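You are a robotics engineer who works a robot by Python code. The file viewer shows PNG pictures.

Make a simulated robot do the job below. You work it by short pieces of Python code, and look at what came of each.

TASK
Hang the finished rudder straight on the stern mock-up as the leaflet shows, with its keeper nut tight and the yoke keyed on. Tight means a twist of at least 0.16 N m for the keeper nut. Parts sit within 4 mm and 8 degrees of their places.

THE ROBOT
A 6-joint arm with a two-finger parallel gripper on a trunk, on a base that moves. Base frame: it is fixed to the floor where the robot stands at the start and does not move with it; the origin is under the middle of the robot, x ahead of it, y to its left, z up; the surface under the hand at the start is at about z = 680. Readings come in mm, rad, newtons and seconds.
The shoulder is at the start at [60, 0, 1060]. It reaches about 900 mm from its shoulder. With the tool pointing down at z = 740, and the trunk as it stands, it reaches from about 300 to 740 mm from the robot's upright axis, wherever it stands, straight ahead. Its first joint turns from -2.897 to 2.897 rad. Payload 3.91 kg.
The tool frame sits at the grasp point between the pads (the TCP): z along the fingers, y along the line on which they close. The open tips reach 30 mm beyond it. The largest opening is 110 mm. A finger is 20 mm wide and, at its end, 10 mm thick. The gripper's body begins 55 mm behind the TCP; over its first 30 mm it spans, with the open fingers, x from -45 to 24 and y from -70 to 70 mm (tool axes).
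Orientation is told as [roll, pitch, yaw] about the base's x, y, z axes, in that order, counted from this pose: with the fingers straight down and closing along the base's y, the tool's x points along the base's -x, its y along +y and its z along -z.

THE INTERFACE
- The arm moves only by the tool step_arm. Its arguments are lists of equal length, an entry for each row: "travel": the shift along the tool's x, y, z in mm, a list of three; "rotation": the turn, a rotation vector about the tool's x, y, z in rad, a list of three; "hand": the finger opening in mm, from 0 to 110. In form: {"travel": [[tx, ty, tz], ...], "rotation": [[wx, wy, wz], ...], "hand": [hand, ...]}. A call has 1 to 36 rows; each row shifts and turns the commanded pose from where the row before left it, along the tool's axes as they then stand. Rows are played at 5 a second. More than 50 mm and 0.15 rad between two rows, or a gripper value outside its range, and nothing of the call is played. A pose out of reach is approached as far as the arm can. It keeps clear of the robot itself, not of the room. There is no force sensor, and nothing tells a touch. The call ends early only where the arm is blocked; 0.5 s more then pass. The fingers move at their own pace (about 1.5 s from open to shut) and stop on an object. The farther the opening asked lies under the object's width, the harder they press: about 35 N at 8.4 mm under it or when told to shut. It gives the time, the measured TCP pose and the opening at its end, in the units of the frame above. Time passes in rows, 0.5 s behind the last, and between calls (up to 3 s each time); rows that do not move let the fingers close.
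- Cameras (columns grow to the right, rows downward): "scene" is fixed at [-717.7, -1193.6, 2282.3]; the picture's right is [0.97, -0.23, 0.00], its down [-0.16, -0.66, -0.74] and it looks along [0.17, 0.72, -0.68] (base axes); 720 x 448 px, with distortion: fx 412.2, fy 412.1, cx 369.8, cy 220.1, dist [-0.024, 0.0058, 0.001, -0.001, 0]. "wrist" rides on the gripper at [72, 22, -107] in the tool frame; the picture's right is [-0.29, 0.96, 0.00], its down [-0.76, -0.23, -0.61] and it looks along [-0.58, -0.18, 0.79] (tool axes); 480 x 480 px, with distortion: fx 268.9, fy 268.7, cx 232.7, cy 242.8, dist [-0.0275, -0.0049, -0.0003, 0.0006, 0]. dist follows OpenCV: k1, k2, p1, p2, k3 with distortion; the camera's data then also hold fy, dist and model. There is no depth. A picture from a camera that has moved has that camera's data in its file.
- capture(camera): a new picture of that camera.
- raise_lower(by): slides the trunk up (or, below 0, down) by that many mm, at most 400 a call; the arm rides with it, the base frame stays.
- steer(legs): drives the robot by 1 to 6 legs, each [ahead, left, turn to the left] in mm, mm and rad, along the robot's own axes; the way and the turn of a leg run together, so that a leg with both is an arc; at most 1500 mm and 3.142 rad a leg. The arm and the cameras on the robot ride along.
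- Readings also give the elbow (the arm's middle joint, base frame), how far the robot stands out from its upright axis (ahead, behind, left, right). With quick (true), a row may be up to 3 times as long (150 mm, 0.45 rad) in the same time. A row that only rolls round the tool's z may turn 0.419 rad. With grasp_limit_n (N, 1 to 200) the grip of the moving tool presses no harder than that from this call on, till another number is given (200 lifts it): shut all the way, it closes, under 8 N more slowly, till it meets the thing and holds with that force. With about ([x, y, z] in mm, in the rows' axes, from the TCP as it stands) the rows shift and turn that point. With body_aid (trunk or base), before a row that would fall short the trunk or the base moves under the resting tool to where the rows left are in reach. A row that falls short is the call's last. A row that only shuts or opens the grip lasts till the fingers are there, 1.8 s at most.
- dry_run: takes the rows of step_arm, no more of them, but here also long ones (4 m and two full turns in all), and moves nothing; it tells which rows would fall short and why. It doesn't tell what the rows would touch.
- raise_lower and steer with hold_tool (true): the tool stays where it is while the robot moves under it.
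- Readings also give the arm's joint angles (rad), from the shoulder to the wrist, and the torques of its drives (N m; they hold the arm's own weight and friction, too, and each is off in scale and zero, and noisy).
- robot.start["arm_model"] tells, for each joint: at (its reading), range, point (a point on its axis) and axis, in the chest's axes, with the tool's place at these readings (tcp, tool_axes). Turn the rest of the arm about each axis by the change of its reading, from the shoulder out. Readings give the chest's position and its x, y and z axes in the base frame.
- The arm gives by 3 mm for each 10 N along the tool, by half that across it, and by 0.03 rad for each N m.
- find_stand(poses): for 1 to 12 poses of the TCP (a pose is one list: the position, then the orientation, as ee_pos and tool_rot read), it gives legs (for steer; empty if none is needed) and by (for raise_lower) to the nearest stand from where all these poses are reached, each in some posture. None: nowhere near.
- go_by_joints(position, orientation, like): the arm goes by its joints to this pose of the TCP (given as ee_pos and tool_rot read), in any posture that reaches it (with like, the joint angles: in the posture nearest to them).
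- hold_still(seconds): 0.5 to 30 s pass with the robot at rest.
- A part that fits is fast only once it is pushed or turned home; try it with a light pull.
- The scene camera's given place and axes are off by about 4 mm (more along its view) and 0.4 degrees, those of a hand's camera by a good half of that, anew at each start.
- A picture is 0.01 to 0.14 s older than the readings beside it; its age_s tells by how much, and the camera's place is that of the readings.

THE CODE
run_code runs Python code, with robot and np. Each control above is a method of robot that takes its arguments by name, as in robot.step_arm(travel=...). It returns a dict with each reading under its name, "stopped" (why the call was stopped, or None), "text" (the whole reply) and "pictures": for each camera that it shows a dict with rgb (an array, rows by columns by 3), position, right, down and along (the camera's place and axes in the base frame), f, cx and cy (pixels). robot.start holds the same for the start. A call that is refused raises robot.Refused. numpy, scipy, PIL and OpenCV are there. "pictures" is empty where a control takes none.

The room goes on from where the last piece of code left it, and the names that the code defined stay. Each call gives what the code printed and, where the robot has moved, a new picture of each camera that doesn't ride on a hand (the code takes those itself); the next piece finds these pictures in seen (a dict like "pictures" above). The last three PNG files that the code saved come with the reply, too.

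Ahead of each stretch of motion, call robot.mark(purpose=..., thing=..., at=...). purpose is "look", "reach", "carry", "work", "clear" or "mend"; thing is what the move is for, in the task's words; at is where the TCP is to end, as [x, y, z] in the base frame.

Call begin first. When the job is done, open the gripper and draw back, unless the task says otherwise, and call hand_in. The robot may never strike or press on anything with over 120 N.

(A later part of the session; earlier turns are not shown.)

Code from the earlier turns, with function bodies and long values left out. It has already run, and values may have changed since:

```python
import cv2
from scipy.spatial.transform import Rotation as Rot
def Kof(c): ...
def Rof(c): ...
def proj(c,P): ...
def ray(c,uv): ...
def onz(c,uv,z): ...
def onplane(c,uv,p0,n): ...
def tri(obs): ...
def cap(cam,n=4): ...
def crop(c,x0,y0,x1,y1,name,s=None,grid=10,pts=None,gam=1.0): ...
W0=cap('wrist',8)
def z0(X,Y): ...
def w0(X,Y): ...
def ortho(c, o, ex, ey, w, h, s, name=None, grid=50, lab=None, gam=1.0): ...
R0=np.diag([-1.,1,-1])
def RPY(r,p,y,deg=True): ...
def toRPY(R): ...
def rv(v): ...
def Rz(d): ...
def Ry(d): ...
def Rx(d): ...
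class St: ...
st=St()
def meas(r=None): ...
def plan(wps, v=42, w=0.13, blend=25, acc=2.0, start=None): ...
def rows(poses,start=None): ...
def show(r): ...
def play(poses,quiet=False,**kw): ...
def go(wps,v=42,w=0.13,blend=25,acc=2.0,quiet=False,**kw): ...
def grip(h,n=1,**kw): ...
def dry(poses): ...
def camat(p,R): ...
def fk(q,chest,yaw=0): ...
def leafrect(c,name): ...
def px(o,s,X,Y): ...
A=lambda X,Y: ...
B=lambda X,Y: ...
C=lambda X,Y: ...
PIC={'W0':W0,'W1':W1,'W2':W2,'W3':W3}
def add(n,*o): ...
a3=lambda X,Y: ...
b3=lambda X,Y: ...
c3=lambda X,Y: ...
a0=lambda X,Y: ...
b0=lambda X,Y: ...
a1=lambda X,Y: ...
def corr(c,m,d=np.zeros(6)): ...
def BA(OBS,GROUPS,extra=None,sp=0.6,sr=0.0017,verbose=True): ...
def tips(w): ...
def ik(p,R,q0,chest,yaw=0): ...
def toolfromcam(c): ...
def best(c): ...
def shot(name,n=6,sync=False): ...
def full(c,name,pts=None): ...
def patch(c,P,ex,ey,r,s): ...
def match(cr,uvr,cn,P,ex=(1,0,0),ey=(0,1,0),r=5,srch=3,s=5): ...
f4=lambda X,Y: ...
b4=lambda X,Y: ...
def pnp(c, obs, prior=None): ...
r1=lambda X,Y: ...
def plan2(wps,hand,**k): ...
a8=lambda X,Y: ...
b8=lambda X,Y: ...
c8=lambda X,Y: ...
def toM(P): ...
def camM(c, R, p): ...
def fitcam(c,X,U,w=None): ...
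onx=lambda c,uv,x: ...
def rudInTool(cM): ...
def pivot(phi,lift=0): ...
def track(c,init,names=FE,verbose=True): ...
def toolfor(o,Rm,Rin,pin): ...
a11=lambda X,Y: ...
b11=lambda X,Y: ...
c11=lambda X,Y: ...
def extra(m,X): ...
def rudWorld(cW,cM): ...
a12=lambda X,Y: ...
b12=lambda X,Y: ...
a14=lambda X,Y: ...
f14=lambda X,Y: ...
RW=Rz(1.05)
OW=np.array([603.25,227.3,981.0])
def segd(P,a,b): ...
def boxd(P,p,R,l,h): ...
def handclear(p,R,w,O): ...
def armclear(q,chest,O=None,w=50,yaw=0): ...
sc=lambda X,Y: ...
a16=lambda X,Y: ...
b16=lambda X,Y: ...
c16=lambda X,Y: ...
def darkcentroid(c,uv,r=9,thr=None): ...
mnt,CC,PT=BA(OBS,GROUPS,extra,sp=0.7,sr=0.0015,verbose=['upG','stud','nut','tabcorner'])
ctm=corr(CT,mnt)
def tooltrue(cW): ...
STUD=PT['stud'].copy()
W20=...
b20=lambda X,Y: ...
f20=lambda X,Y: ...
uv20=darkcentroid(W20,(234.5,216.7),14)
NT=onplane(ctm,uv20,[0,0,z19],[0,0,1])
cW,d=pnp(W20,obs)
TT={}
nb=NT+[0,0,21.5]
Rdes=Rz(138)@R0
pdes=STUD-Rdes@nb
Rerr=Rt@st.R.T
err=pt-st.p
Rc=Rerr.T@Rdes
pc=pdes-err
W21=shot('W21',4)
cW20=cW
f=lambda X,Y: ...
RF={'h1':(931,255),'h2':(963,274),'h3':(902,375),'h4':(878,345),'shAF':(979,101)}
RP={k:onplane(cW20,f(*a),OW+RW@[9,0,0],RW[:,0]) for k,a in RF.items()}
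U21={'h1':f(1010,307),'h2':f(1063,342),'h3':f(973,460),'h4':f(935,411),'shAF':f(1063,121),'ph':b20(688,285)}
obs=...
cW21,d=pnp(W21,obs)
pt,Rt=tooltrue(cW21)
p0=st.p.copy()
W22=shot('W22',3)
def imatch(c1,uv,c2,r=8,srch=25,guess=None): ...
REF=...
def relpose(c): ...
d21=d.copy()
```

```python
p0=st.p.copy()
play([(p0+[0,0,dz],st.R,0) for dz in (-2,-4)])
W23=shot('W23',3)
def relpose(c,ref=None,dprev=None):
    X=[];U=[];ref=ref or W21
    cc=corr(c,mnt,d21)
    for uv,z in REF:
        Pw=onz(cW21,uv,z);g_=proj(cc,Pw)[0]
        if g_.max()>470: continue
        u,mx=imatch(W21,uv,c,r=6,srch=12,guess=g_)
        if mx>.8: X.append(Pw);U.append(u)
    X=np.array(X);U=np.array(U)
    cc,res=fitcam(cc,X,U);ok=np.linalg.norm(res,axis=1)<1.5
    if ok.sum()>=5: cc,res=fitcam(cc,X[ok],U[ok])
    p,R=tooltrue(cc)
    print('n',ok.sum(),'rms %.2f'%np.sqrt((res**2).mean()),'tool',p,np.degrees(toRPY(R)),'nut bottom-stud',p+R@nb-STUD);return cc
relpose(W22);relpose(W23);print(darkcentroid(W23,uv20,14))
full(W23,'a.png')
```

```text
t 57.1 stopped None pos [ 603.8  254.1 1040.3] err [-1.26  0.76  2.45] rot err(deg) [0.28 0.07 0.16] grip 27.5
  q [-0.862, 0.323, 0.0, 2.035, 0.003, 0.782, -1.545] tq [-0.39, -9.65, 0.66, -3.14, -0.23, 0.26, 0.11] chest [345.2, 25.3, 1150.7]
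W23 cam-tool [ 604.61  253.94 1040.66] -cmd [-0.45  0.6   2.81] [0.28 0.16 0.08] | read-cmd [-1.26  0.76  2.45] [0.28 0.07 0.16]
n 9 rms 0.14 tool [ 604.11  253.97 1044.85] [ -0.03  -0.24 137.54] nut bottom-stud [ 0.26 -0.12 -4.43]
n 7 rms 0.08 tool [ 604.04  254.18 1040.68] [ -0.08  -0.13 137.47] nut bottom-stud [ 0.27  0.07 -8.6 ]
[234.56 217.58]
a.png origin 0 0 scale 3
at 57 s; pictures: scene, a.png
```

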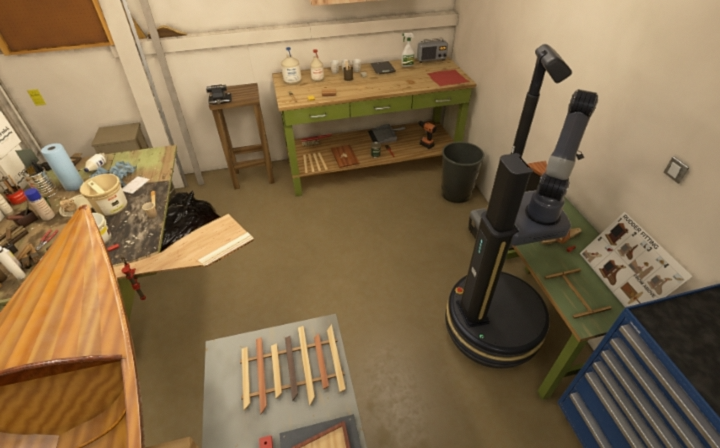

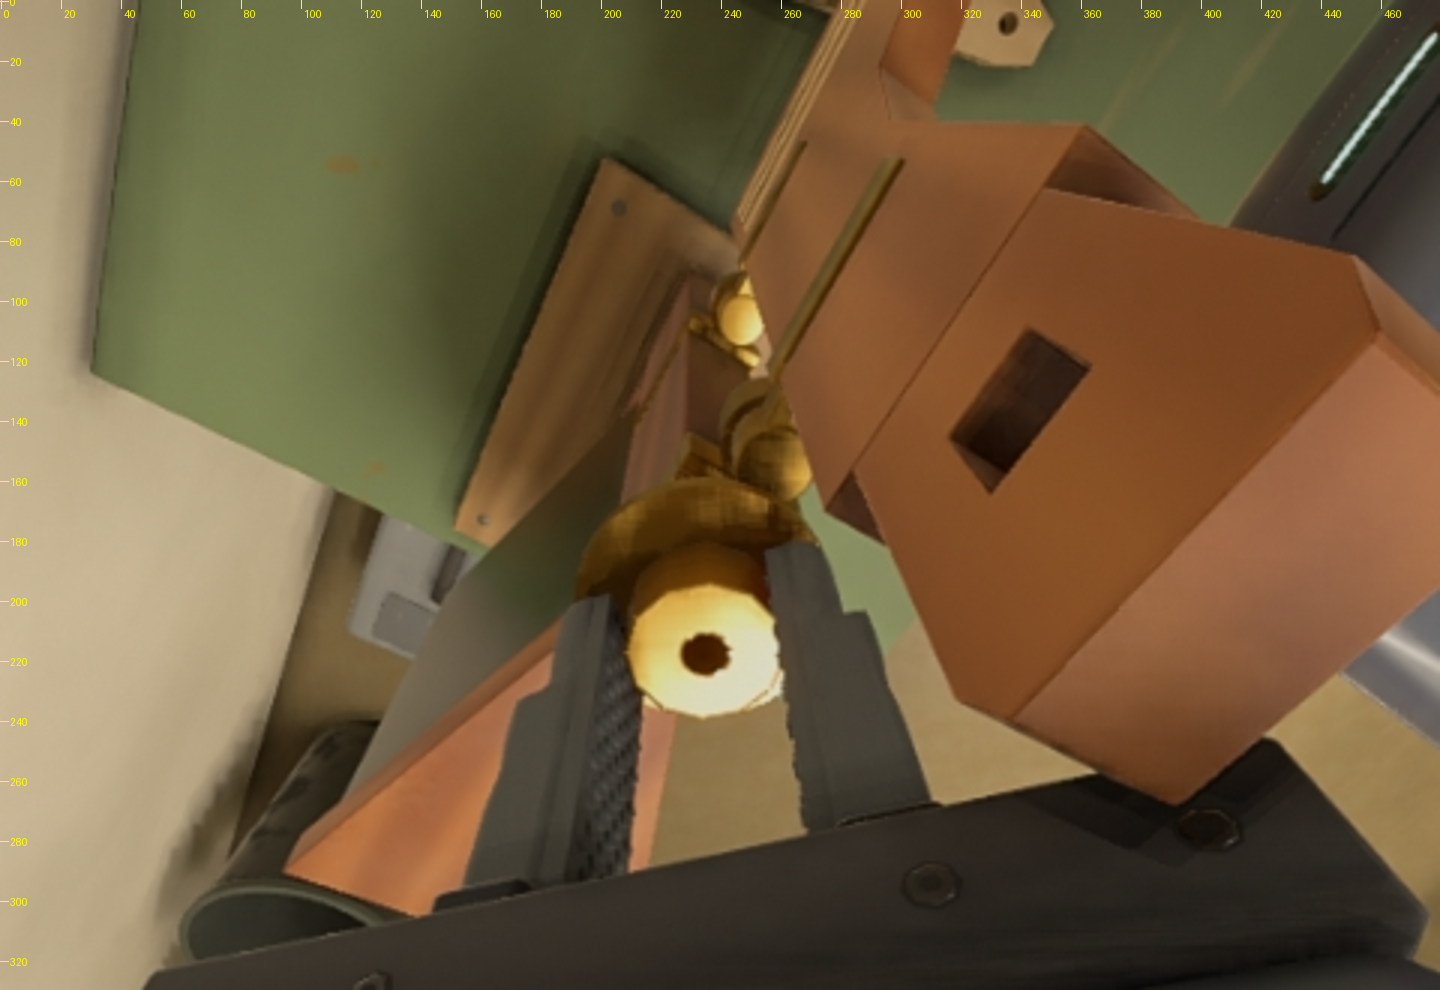

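```python
def rollposes(deg,prof,hand,about=(0,0,0),feed=0,shift=(0,0,0)):
    prof=np.cumsum(prof)/np.sum(prof);ab=np.array(about,float);c0=st.p+st.R@ab;out=[]
    for t in prof:
        R=st.R@rv([0,0,np.radians(deg)*t]);out.append((c0-R@ab+(np.array(shift)+[0,0,-feed])*t,R,hand))
    return out
PROF=[.15,.33,.39,.36,.24,.10]
P=rollposes(90,PROF,0,about=(-1.2,-.2,0),feed=0.7)
try:
    print(robot.dry_run(**rows(P))['text'])
    play(P)
    W24=shot('W24',3);full(W24,'a.png');print(darkcentroid(W24,uv20,14))
    crop(W24,160,110,320,270,'b.png',s=7)
except robot.Refused as e: print('refused',e)
```

```text
every row is in reach
t 58.5 stopped None pos [ 600.8  255.  1039.8] err [-2.56  1.45  2.65] rot err(deg) [0.   0.02 0.43] grip 27.4
  q [-0.871, 0.321, 0.0, 2.039, 0.0, 0.78, 0.033] tq [0.12, -9.13, 0.66, -5.08, -0.31, -0.59, 0.09] chest [344.6, 25.2, 1149.4]
W24 cam-tool [ 602.23  255.89 1040.48] -cmd [-1.12  2.34  3.34] [ 0.15 -0.01  0.32] | read-cmd [-2.56  1.45  2.65] [0.   0.02 0.43]
a.png origin 0 0 scale 3
[234.65 217.57]
b.png origin 160 110 scale 7
at 59 s; pictures: scene, a.png, b.png
```

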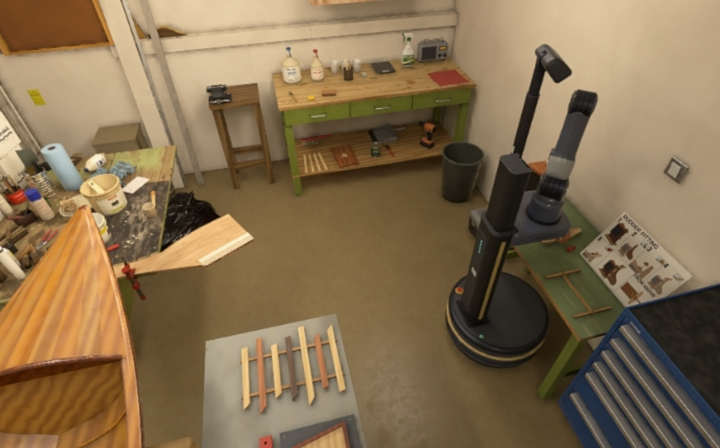

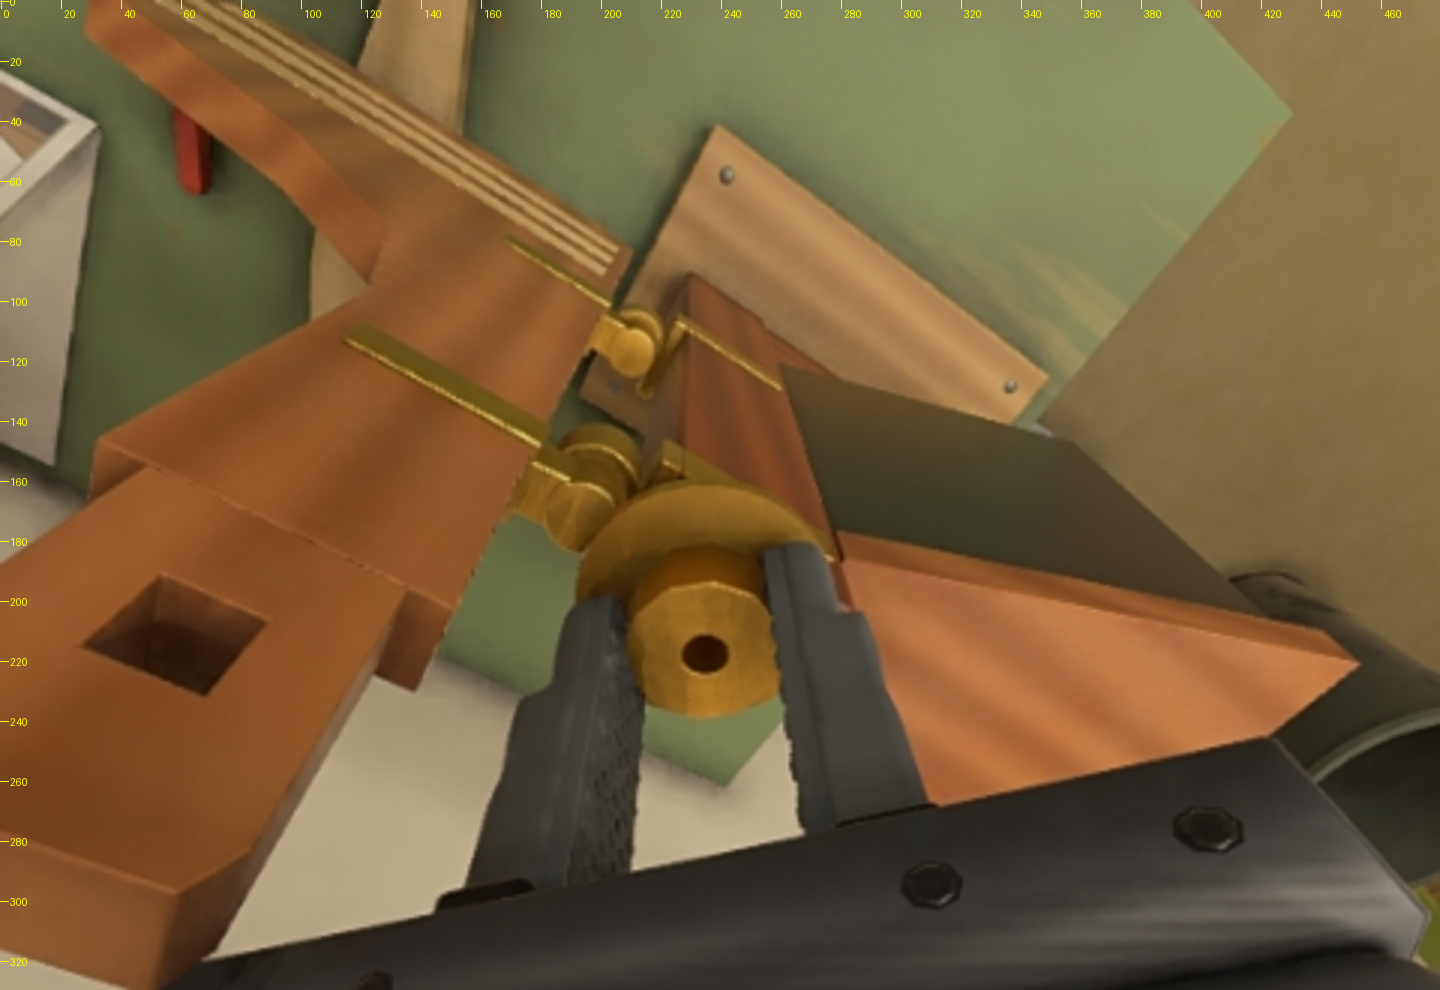

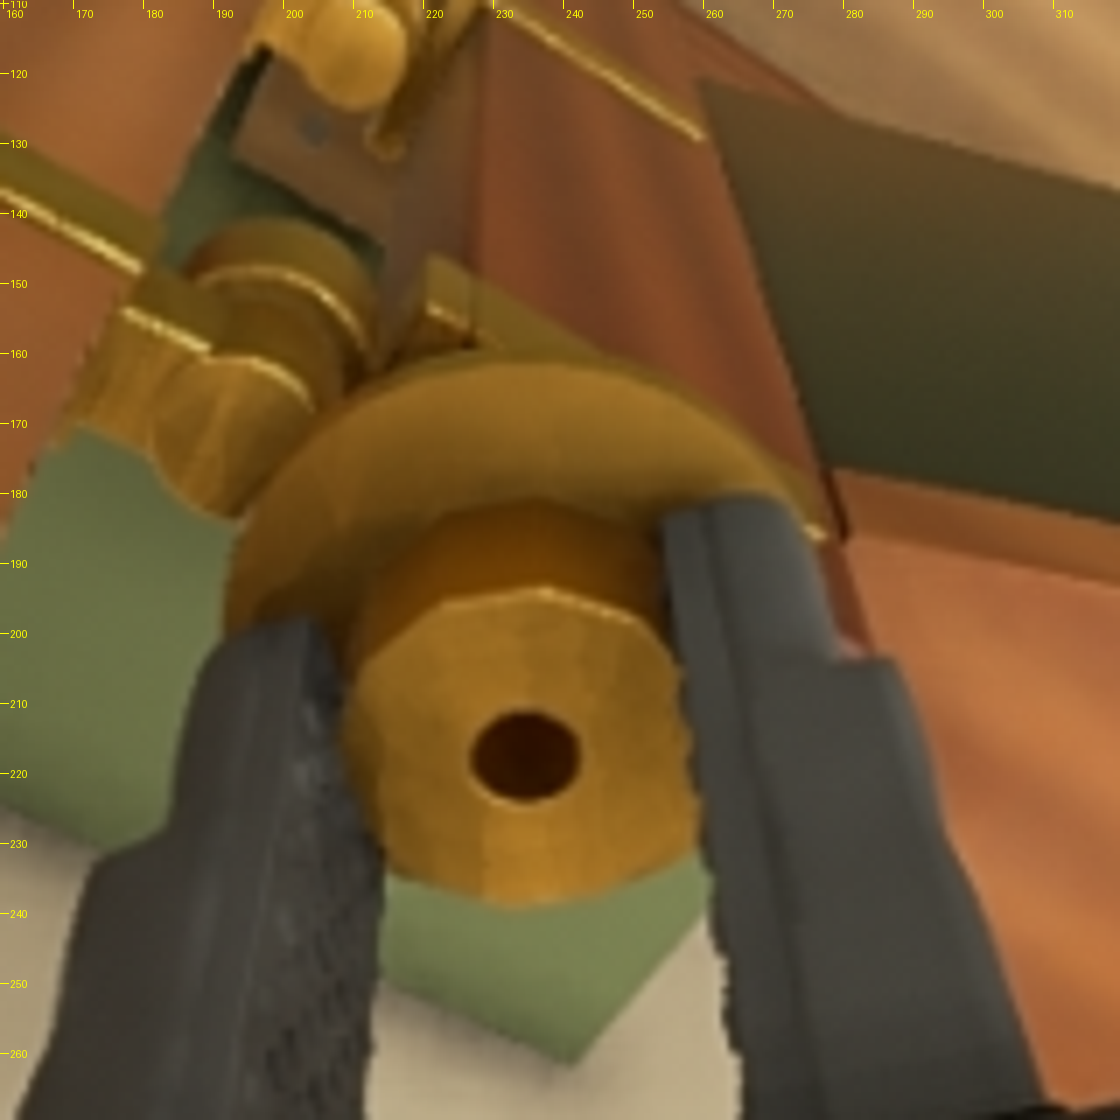

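```python
def stroke(feed=0.7,shift=(0,0,0),limit=None,deg=90,prof=PROF,back=90,quiet=True):
    P=[(st.p,st.R,40)]+rollposes(-back,PROF,40,shift=shift)
    play(P,quiet=True)
    kw={} if limit is None else dict(grasp_limit_n=limit)
    r=play([(st.p,st.R,0)],quiet=True,**kw);g0=r['grip_width'];t0=r['joint torques'][6]
    r=play(rollposes(deg,prof,0,feed=feed),quiet=quiet)
    print('t',r['t'],'grip',g0,'->',r['grip_width'],'tq7',t0,'->',r['joint torques'][6],'z',r['ee_pos'][2],'yaw lag %.2f'%np.degrees(Rot.from_matrix(meas()[1]@st.R.T).as_rotvec()[2]),r['joint torques'])
c24=corr(W24,mnt)
R24=[(f(162,573),1074),(f(273,621),1074),(f(207,697),1087),(f(77,646),1087),(f(100,438),1057),(f(458,609),1057),(f(175,893),1108),(f(726,175),699.5),(f(1010,386),699.5),(f(1360,663),978),(f(1293,114),680),(f(345,341),994),(f(718,125),699)]
def rel24(c):
    X=[];U=[];cc=corr(c,mnt)
    for uv,z in R24:
        Pw=onz(c24,uv,z);u,mx=imatch(W24,uv,c,r=6,srch=12,guess=proj(cc,Pw)[0])
        if mx>.8: X.append(Pw);U.append(u)
    X=np.array(X);U=np.array(U);cc,res=fitcam(cc,X,U);ok=np.linalg.norm(res,axis=1)<1.2
    if ok.sum()>=5: cc,res=fitcam(cc,X[ok],U[ok])
    p,R=tooltrue(cc);uv=darkcentroid(c,uv20,14)
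    nt=onplane(cc,uv,AX24,np.cross([0,0,1],np.cross(R[:,0]*72+R[:,1]*21,[0,0,1]))) 
    print('n',ok.sum(),'rms %.2f'%np.sqrt((res**2).mean()),'tool',p,'yaw %.1f'%np.degrees(toRPY(R))[2],'hole px',uv,'nut top',nt);return cc
p24,Rr24=tooltrue(c24);AX24=p24+Rr24@onplane(ctm,darkcentroid(W24,uv20,14),[0,0,16.8],[0,0,1]);rel24(W24)
stroke(feed=0.8,shift=np.array([604.5,254.2,st.p[2]+0.6])-st.p,limit=20)
W25=shot('W25',3);rel24(W25);crop(W25,160,110,320,270,'b.png',s=7)
```

```text
n 13 rms 0.02 tool [ 602.23  255.89 1040.49] yaw 47.7 hole px [234.65 217.57] nut top [ 603.38  256.84 1023.68]
t 63.2 grip 27.9 -> 27.9 tq7 -0.01 -> 0.07 z 1038.6 yaw lag 0.31 [1.1, -9.53, 0.41, -3.82, -0.52, -0.16, 0.07]
W25 cam-tool [ 602.77  255.23 1038.7 ] -cmd [-1.73  1.03  1.75] [0.19 0.35 0.29] | read-cmd [-2.4   1.6   1.65] [0.11 0.39 0.31]
n 12 rms 0.11 tool [ 603.13  256.72 1039.06] yaw 47.1 hole px [234.06 216.88] nut top [ 603.4   256.81 1023.32]
b.png origin 160 110 scale 7
at 63 s; pictures: scene, b.png
```

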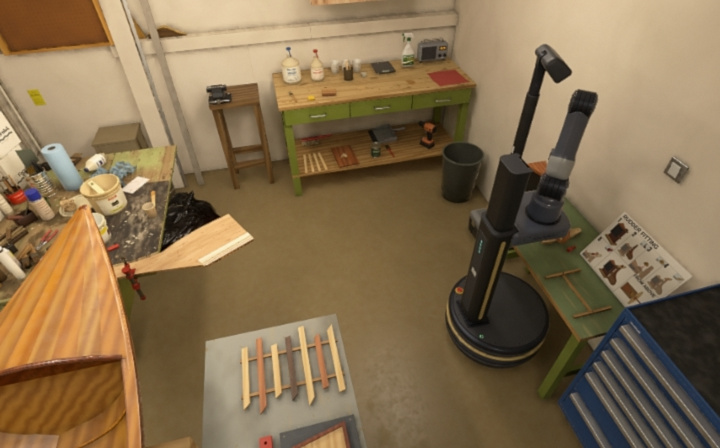

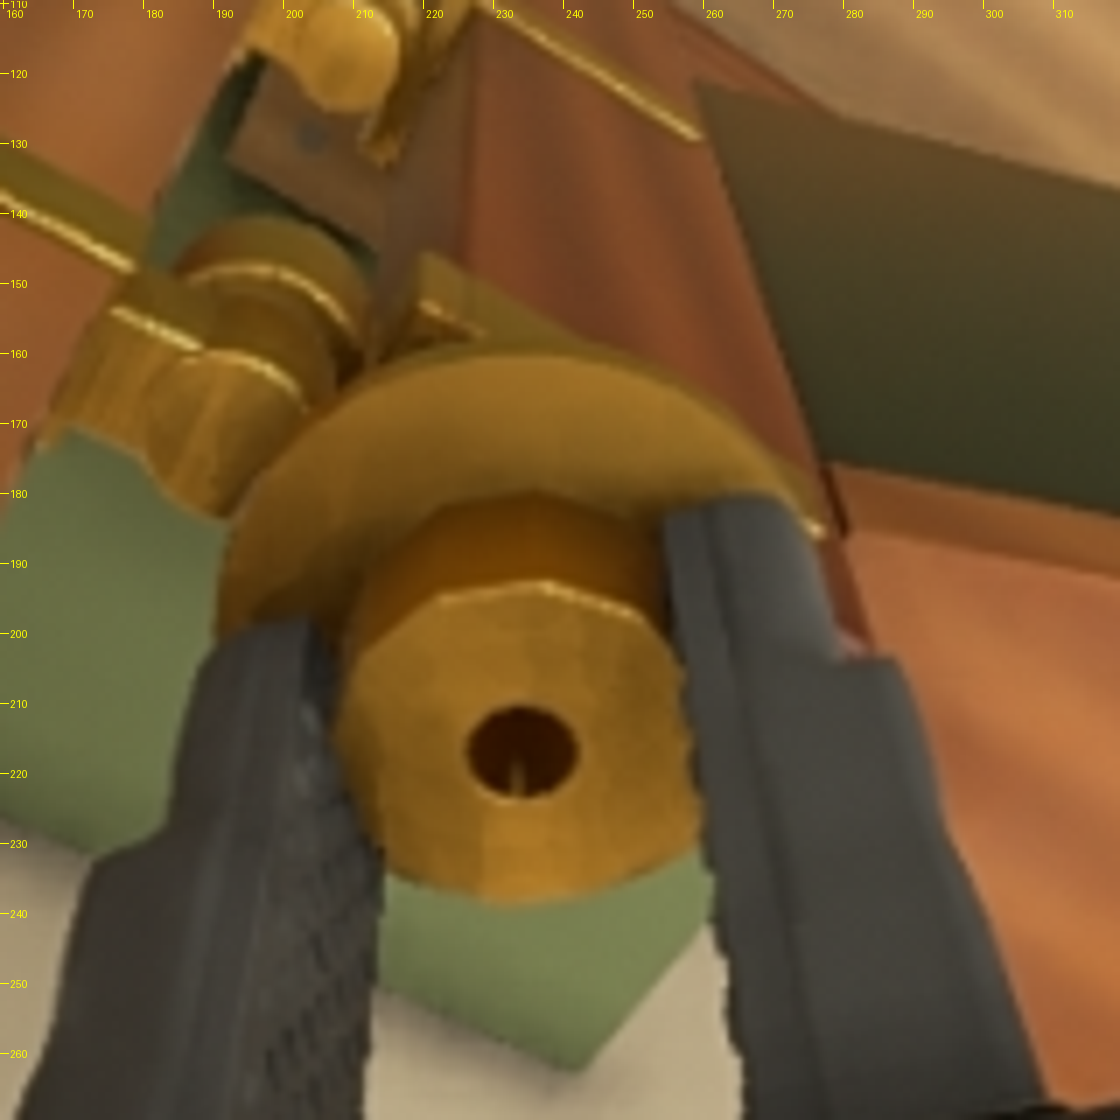

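```python
def cycles(n,feed=0.35,limit=13):
    p_,R_,h_=st.p.copy(),st.R.copy(),st.h;P=[]
    for i in range(n):
        if i: P.append((st.p,st.R,0))
        P.append((st.p,st.R,39))
        Q=rollposes(-90,PROF,39);P+=Q;st.p,st.R=Q[-1][:2]
        P+=[(st.p,st.R,39),(st.p,st.R,0)]
        Q=rollposes(90,PROF,0,feed=feed);P+=Q;st.p,st.R=Q[-1][:2]
    st.p,st.R,st.h=p_,R_,h_
    r=play(P,quiet=True,grasp_limit_n=limit)
    print('t',r['t'],'grip',r['grip_width'],'z',r['ee_pos'][2],'lag %.2f'%np.degrees(Rot.from_matrix(meas()[1]@st.R.T).as_rotvec()[2]),r['joint torques'])
cycles(2,feed=0.2)
W26=shot('W26',3);rel24(W26);crop(W26,160,110,320,270,'b.png',s=7)
```

```text
t 73.3 grip 27.5 z 1038.3 lag -0.03 [0.96, -9.24, 0.6, -4.13, -0.46, -0.12, -0.03]
W26 cam-tool [ 602.59  256.38 1038.34] -cmd [-1.91  2.18  1.8 ] [-0.06  0.25 -0.05] | read-cmd [-2.3   1.8   1.75] [-0.05  0.38 -0.03]
n 11 rms 0.25 tool [ 603.41  256.91 1038.65] yaw 45.7 hole px [233.85 216.2 ] nut top [ 603.45  256.71 1022.73]
b.png origin 160 110 scale 7
at 73 s; pictures: scene, b.png
```

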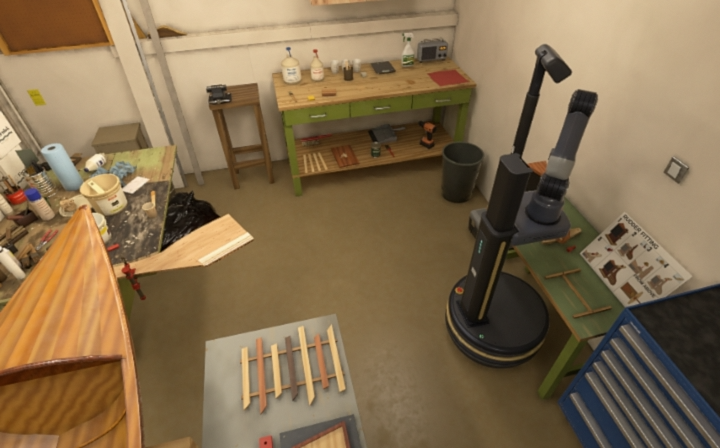

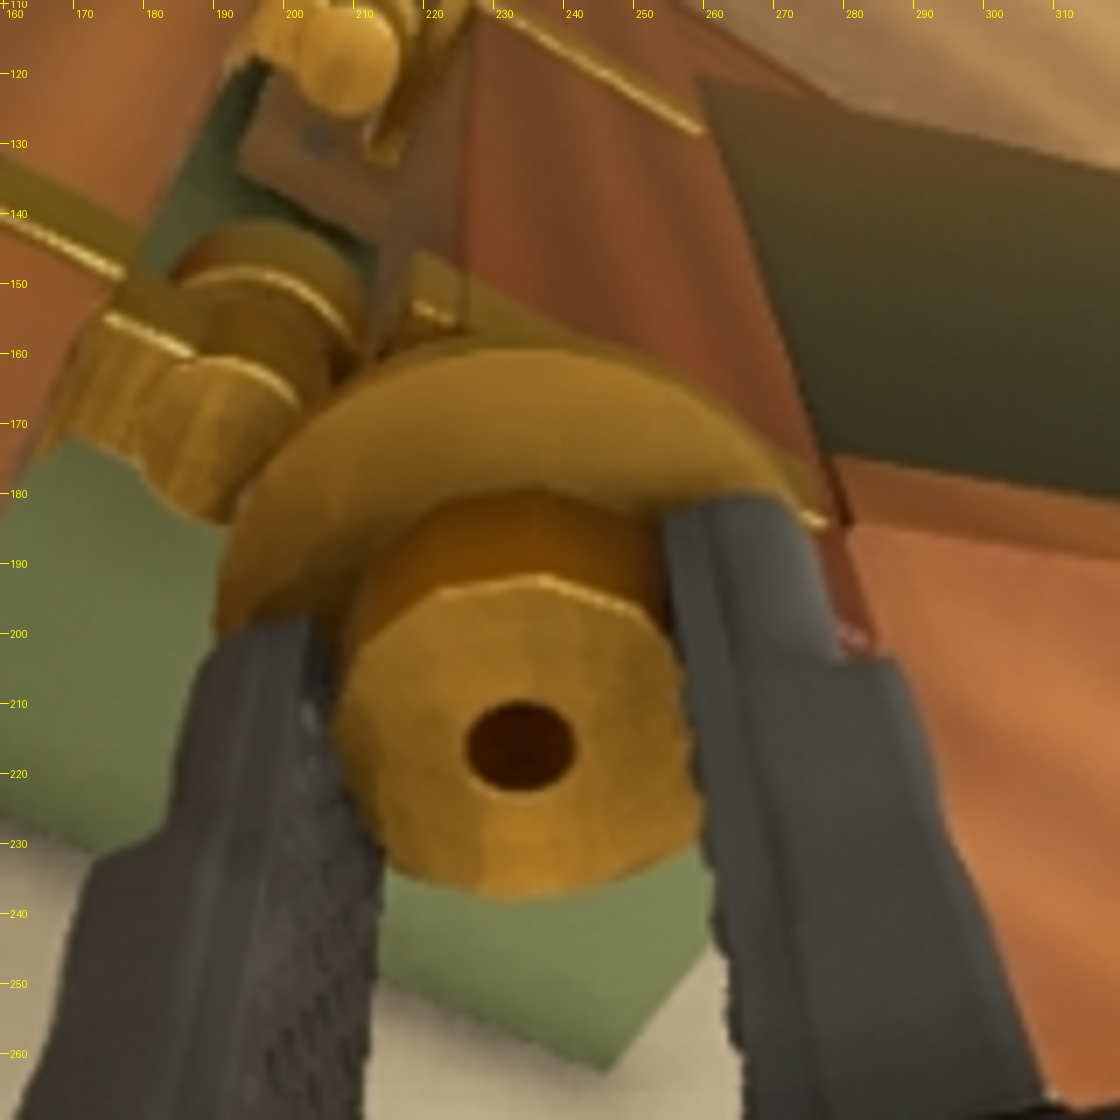

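```python
for k in ['W21','W22','W23','W24','W25','W26']:
    c=PIC[k];print(k,np.degrees(toRPY(c['meas'][1])),np.degrees(toRPY(c['cmd'][1])),np.degrees(toRPY(toolfromcam(c)[1])),np.abs(c['cmd'][1].T@c['cmd'][1]-np.eye(3)).max())
print(st.r['text'])
full(W26,'a.png')
full({'rgb':np.stack([W26['rgb'][...,1],W24['rgb'][...,1],W24['rgb'][...,1]],-1)},'b.png')
```

```text
W21 [ -0.17  -0.23 137.51] [ -0.01   0.13 137.35] [ -0.1   -0.22 137.4 ] 6.661338147750939e-16
W22 [ -0.29  -0.23 137.51] [ -0.01   0.13 137.35] [ -0.18  -0.17 137.32] 6.661338147750939e-16
W23 [ -0.17  -0.11 137.51] [ -0.01   0.13 137.35] [ -0.11  -0.17 137.44] 6.661338147750939e-16
W24 [-0.11  0.   47.78] [-0.13 -0.01 47.35] [-0.04 -0.13 47.67] 6.661338147750939e-16
W25 [ 0.23  0.17 47.67] [-0.13 -0.01 47.35] [ 0.26  0.08 47.64] 6.661338147750939e-16
W26 [ 0.11  0.29 47.33] [-0.13 -0.01 47.35] [ 0.02  0.2  47.3 ] 6.661338147750939e-16
t: 73.3
ee_pos: [602.2, 256.0, 1038.3]
tool_rot: [0.002, 0.005, 0.826]
grip_width: 27.5
joint angles: [-0.867, 0.332, 0.0, 2.032, 0.003, 0.782, 0.033]
joint torques: [0.96, -9.24, 0.6, -4.13, -0.46, -0.12, -0.03]
elbow: [462.2, 91.8, 1502.1]
joints allow a turn about the tool's z of: [2.967, -2.967]
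trunk travel left (down, up): [-590.0, 0.0]
robot x, y, heading: [345.3, 24.0, -0.005]
stands out: [315.0, 296.0, 296.0, 296.0]
chest position: [344.8, 25.5, 1149.4]
chest axes: [[1.0, -0.006, 0.0002], [0.006, 1.0, -0.001], [-0.0002, 0.001, 1.0]]
a.png origin 0 0 scale 3
b.png origin 0 0 scale 3
at 73 s; pictures: a.png, b.png
```

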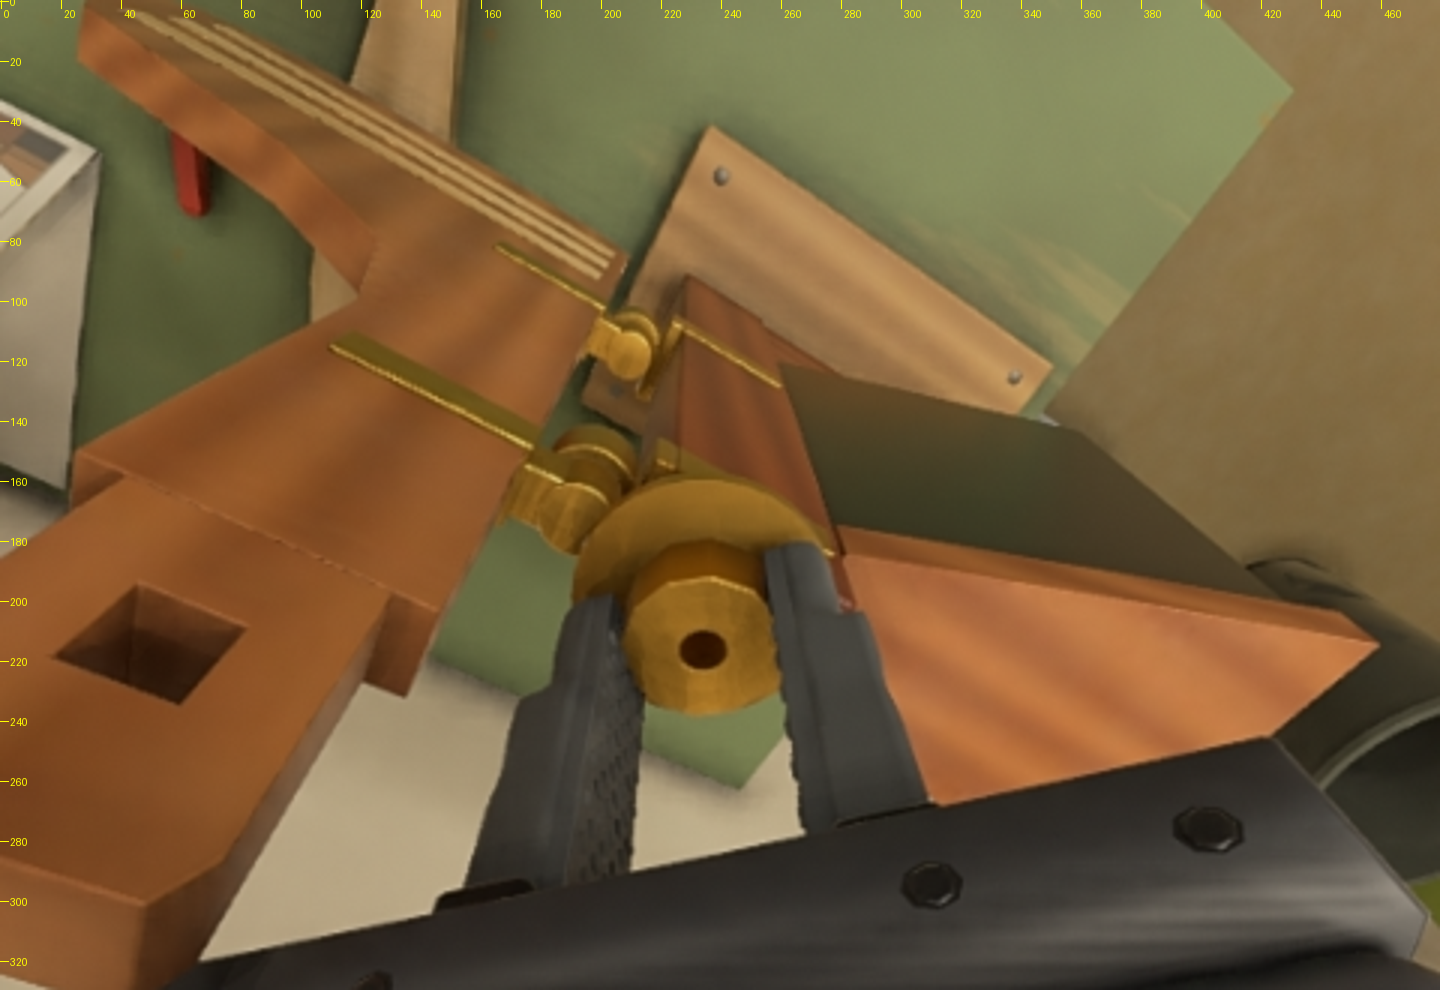

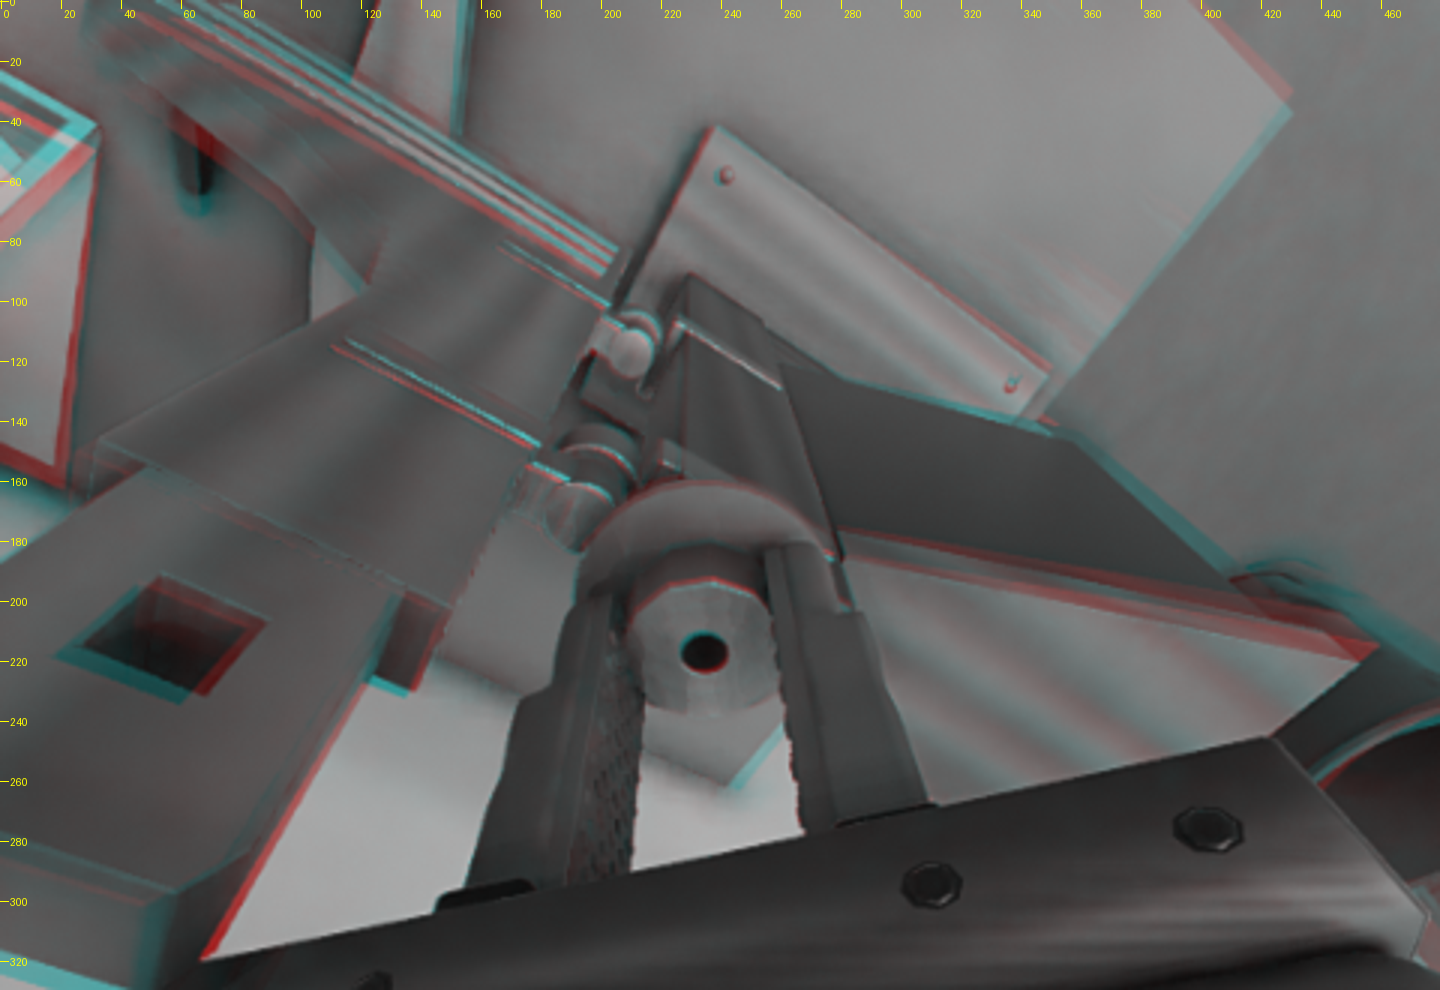

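```python
c=cap('wrist',2);print(c['age_s'],W26['age_s'],W25['age_s'],W24['age_s']);c['meas']=meas();rel24(c);print(np.degrees(toRPY(toolfromcam(c)[1])))
```

```text
0.126 0.126 0.109 0.126
n 11 rms 0.22 tool [ 603.35  256.92 1038.69] yaw 45.7 hole px [233.85 216.2 ] nut top [ 603.43  256.74 1022.7 ]
[ 0.02  0.2  47.3 ]
at 73 s; pictures: none, as the robot has not moved
```

```python
def nutz(c):
    X=[];U=[];cc=corr(c,mnt)
    for uv,z in R24:
        Pw=onz(c24,uv,z);u,mx=imatch(W24,uv,c,r=6,srch=14,guess=proj(cc,Pw)[0])
        if mx>.8: X.append(Pw);U.append(u)
    X=np.array(X);U=np.array(U);cc,res=fitcam(cc,X,U);ok=np.linalg.norm(res,axis=1)<1.2
    if ok.sum()>=5: cc,res=fitcam(cc,X[ok],U[ok])
    p,R=tooltrue(cc);uv=darkcentroid(c,(234,216.5),14)
    nt=onplane(cc,uv,AX24,np.cross([0,0,1],np.cross(R[:,0]*72+R[:,1]*21,[0,0,1])))
    print('   n',ok.sum(),'rms %.2f'%np.sqrt((res**2).mean()),'tool',p,'yaw %.1f'%np.degrees(toRPY(R))[2],'hole px',uv,'nut top %.2f'%nt[2]);return nt[2]
zprev=1022.72
for i in range(3):
    cycles(2,feed=0.31)
    c=cap('wrist',3);z=nutz(c)
    if st.r['stopped'] or st.r['joint torques'][6]>0.17 or zprev-z<0.35 or st.r['grip_width']>28.2: break
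    zprev=z
W27=c;full(c,'a.png')
```

```text
t 82.3 grip 27.5 z 1038.5 lag 0.26 [0.05, -9.13, 0.47, -5.09, -0.36, -0.59, 0.08]
   n 13 rms 0.24 tool [ 602.94  256.67 1038.95] yaw 46.6 hole px [234.12 216.13] nut top 1022.12
t 92.0 grip 27.5 z 1038.7 lag -0.03 [0.77, -9.1, 0.57, -4.02, -0.5, -0.11, 0.01]
   n 11 rms 0.19 tool [ 603.15  256.67 1038.01] yaw 45.8 hole px [234.03 216.07] nut top 1021.47
t 101.8 grip 27.5 z 1035.6 lag -0.20 [0.87, -9.18, 0.61, -4.35, -0.44, -0.14, 0.05]
   n 12 rms 0.30 tool [ 603.16  256.63 1036.54] yaw 45.6 hole px [234.08 216.82] nut top 1020.84
a.png origin 0 0 scale 3
at 102 s; pictures: scene, a.png
```

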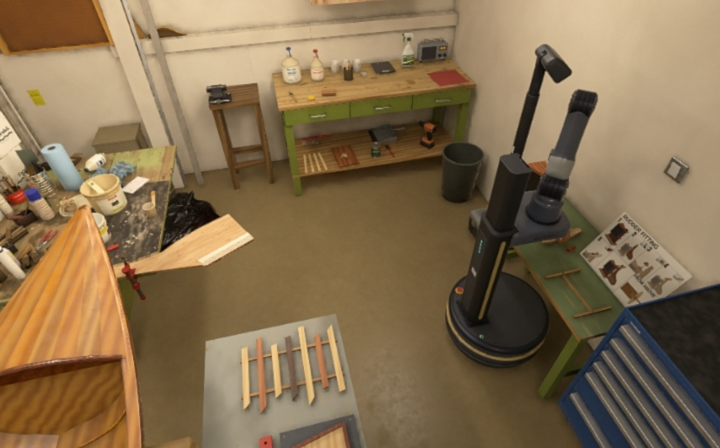

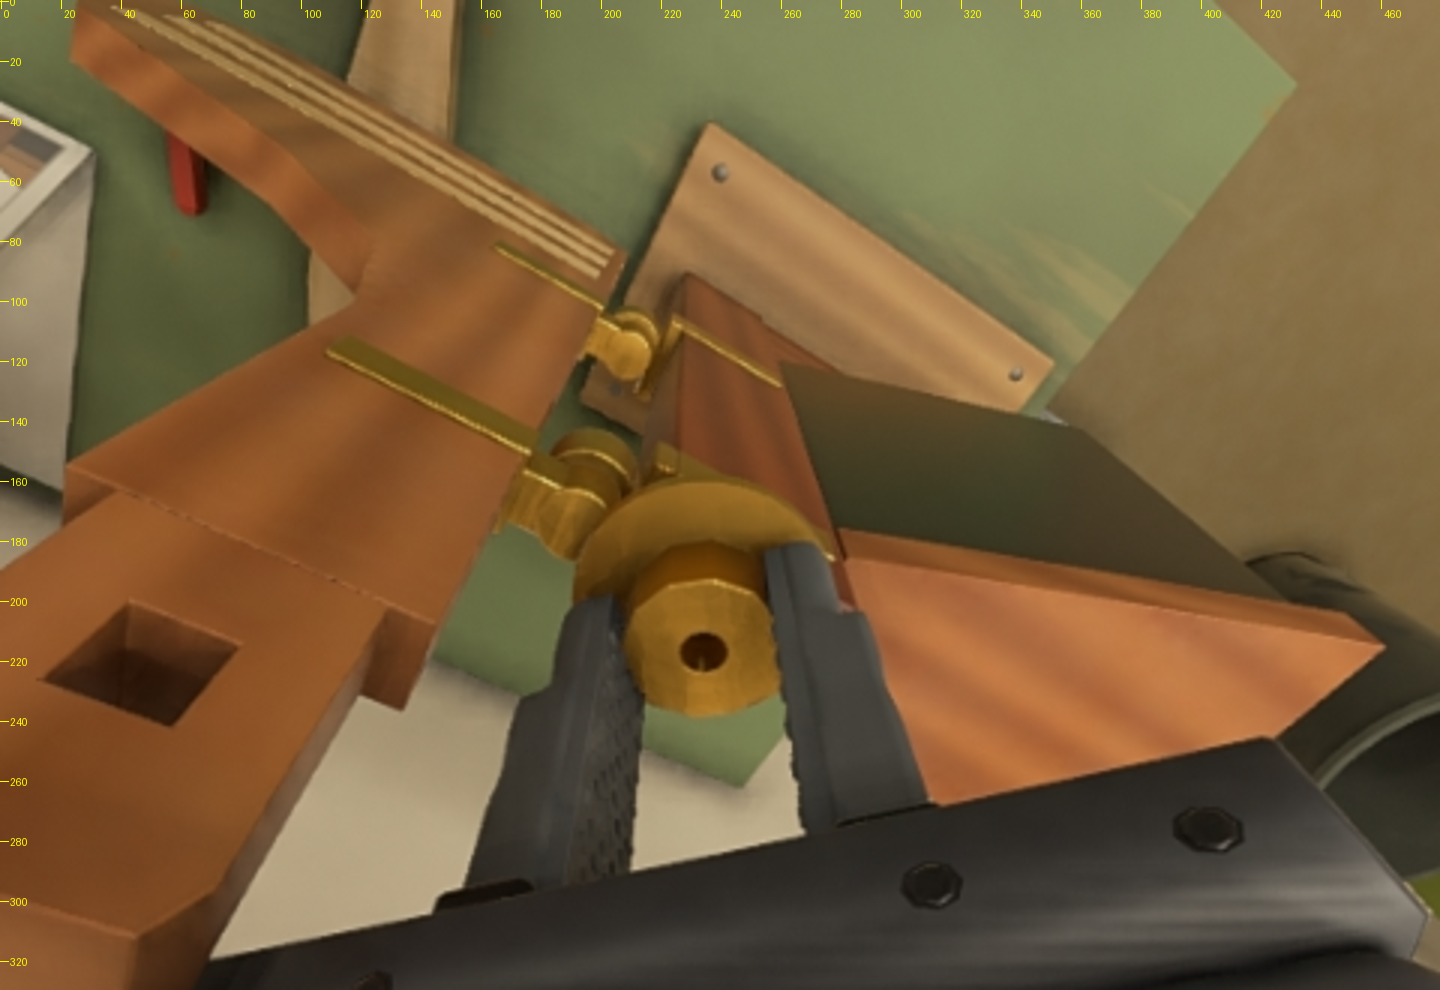

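```python
zprev=1020.84
for n in (2,2,1,1,1,1):
    cycles(n,feed=0.22)
    c=cap('wrist',3);z=nutz(c)
    if st.r['stopped'] or st.r['joint torques'][6]>0.16 or zprev-z<0.2*n or st.r['grip_width']>27.9: print('halt');break
    zprev=z
W27=c;crop(c,160,110,320,270,'b.png',s=7)
```

```text
t 111.3 grip 27.5 z 1035.4 lag -0.20 [-0.28, -8.94, 0.53, -5.01, -0.33, -0.5, -0.03]
   n 11 rms 0.23 tool [ 602.96  256.53 1036.57] yaw 45.5 hole px [234.19 216.65] nut top 1020.20
t 120.9 grip 27.5 z 1035.9 lag 0.03 [0.19, -10.12, 0.44, -5.51, -0.33, -0.54, 0.0]
   n 12 rms 0.21 tool [ 602.97  256.51 1036.02] yaw 45.8 hole px [234.22 216.62] nut top 1019.61
t 125.9 grip 27.5 z 1036.3 lag -0.14 [0.62, -9.77, 0.6, -5.23, -0.23, -0.72, 0.07]
   n 11 rms 0.21 tool [ 602.9   256.57 1036.54] yaw 45.5 hole px [234.13 215.96] nut top 1019.32
t 130.6 grip 28.8 z 1036.0 lag 0.77 [1.1, -8.84, 0.54, -4.49, -0.25, -0.19, 0.32]
   n 11 rms 0.15 tool [ 603.1   256.66 1036.09] yaw 46.6 hole px [234.03 215.68] nut top 1019.07
halt
b.png origin 160 110 scale 7
at 131 s; pictures: scene, b.png
```

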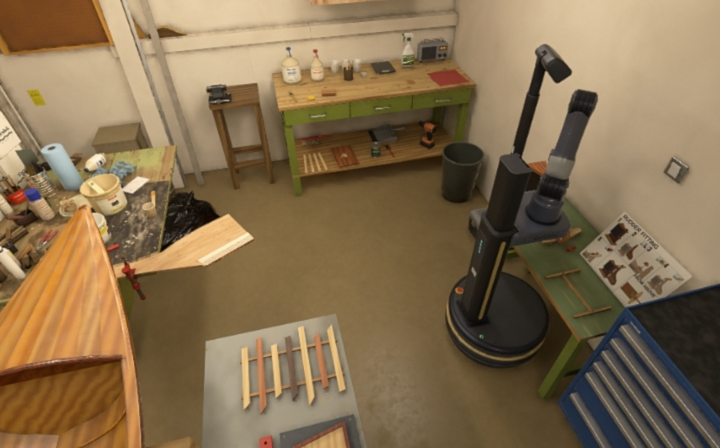

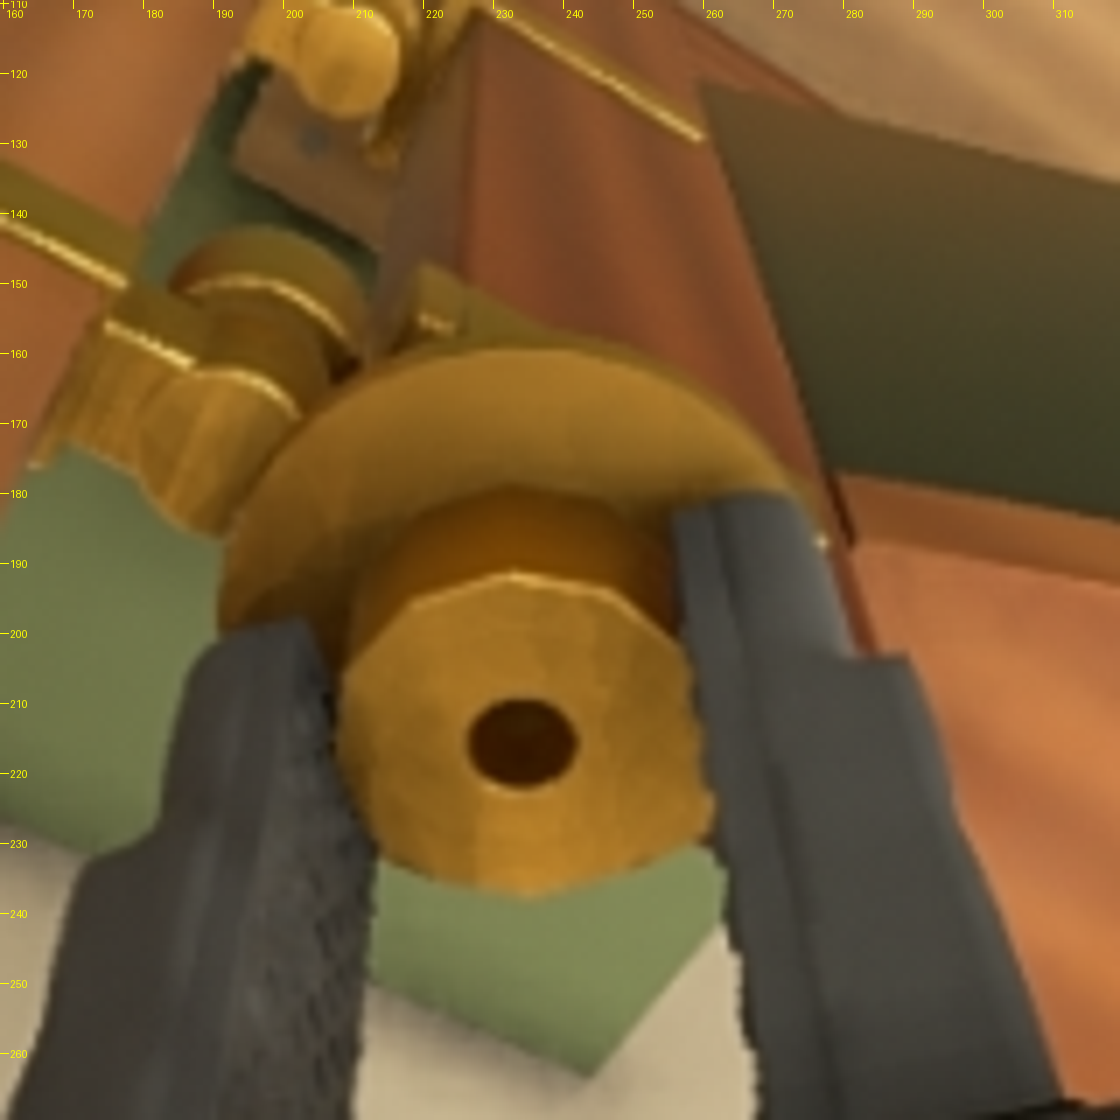

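```python
for i in range(2):
    r=robot.hold_still(seconds=0.5);st.r=r;print(r['t'],r['joint torques'],r['grip_width'],np.degrees(toRPY(meas()[1])))
c=cap('wrist',3);nutz(c);W28=c
crop(W24,0,0,180,120,'a.png',s=7)
crop(W0,285,105,375,205,'b.png',s=11)
crop(W20,290,0,350,30,'c.png',s=15,grid=5)
```

```text
131.1 [1.02, -9.28, 0.49, -4.6, -0.31, -0.27, 0.31] 28.9 [ 0.06  0.17 48.13]
131.6 [1.07, -9.26, 0.43, -4.41, -0.34, -0.27, 0.3] 28.9 [ 0.17  0.17 47.9 ]
   n 12 rms 0.20 tool [ 603.08  256.68 1036.09] yaw 46.4 hole px [234.11 215.7 ] nut top 1019.04
a.png origin 0 0 scale 7
b.png origin 285 105 scale 11
c.png origin 290 0 scale 15
at 132 s; pictures: scene, a.png, b.png, c.png
```

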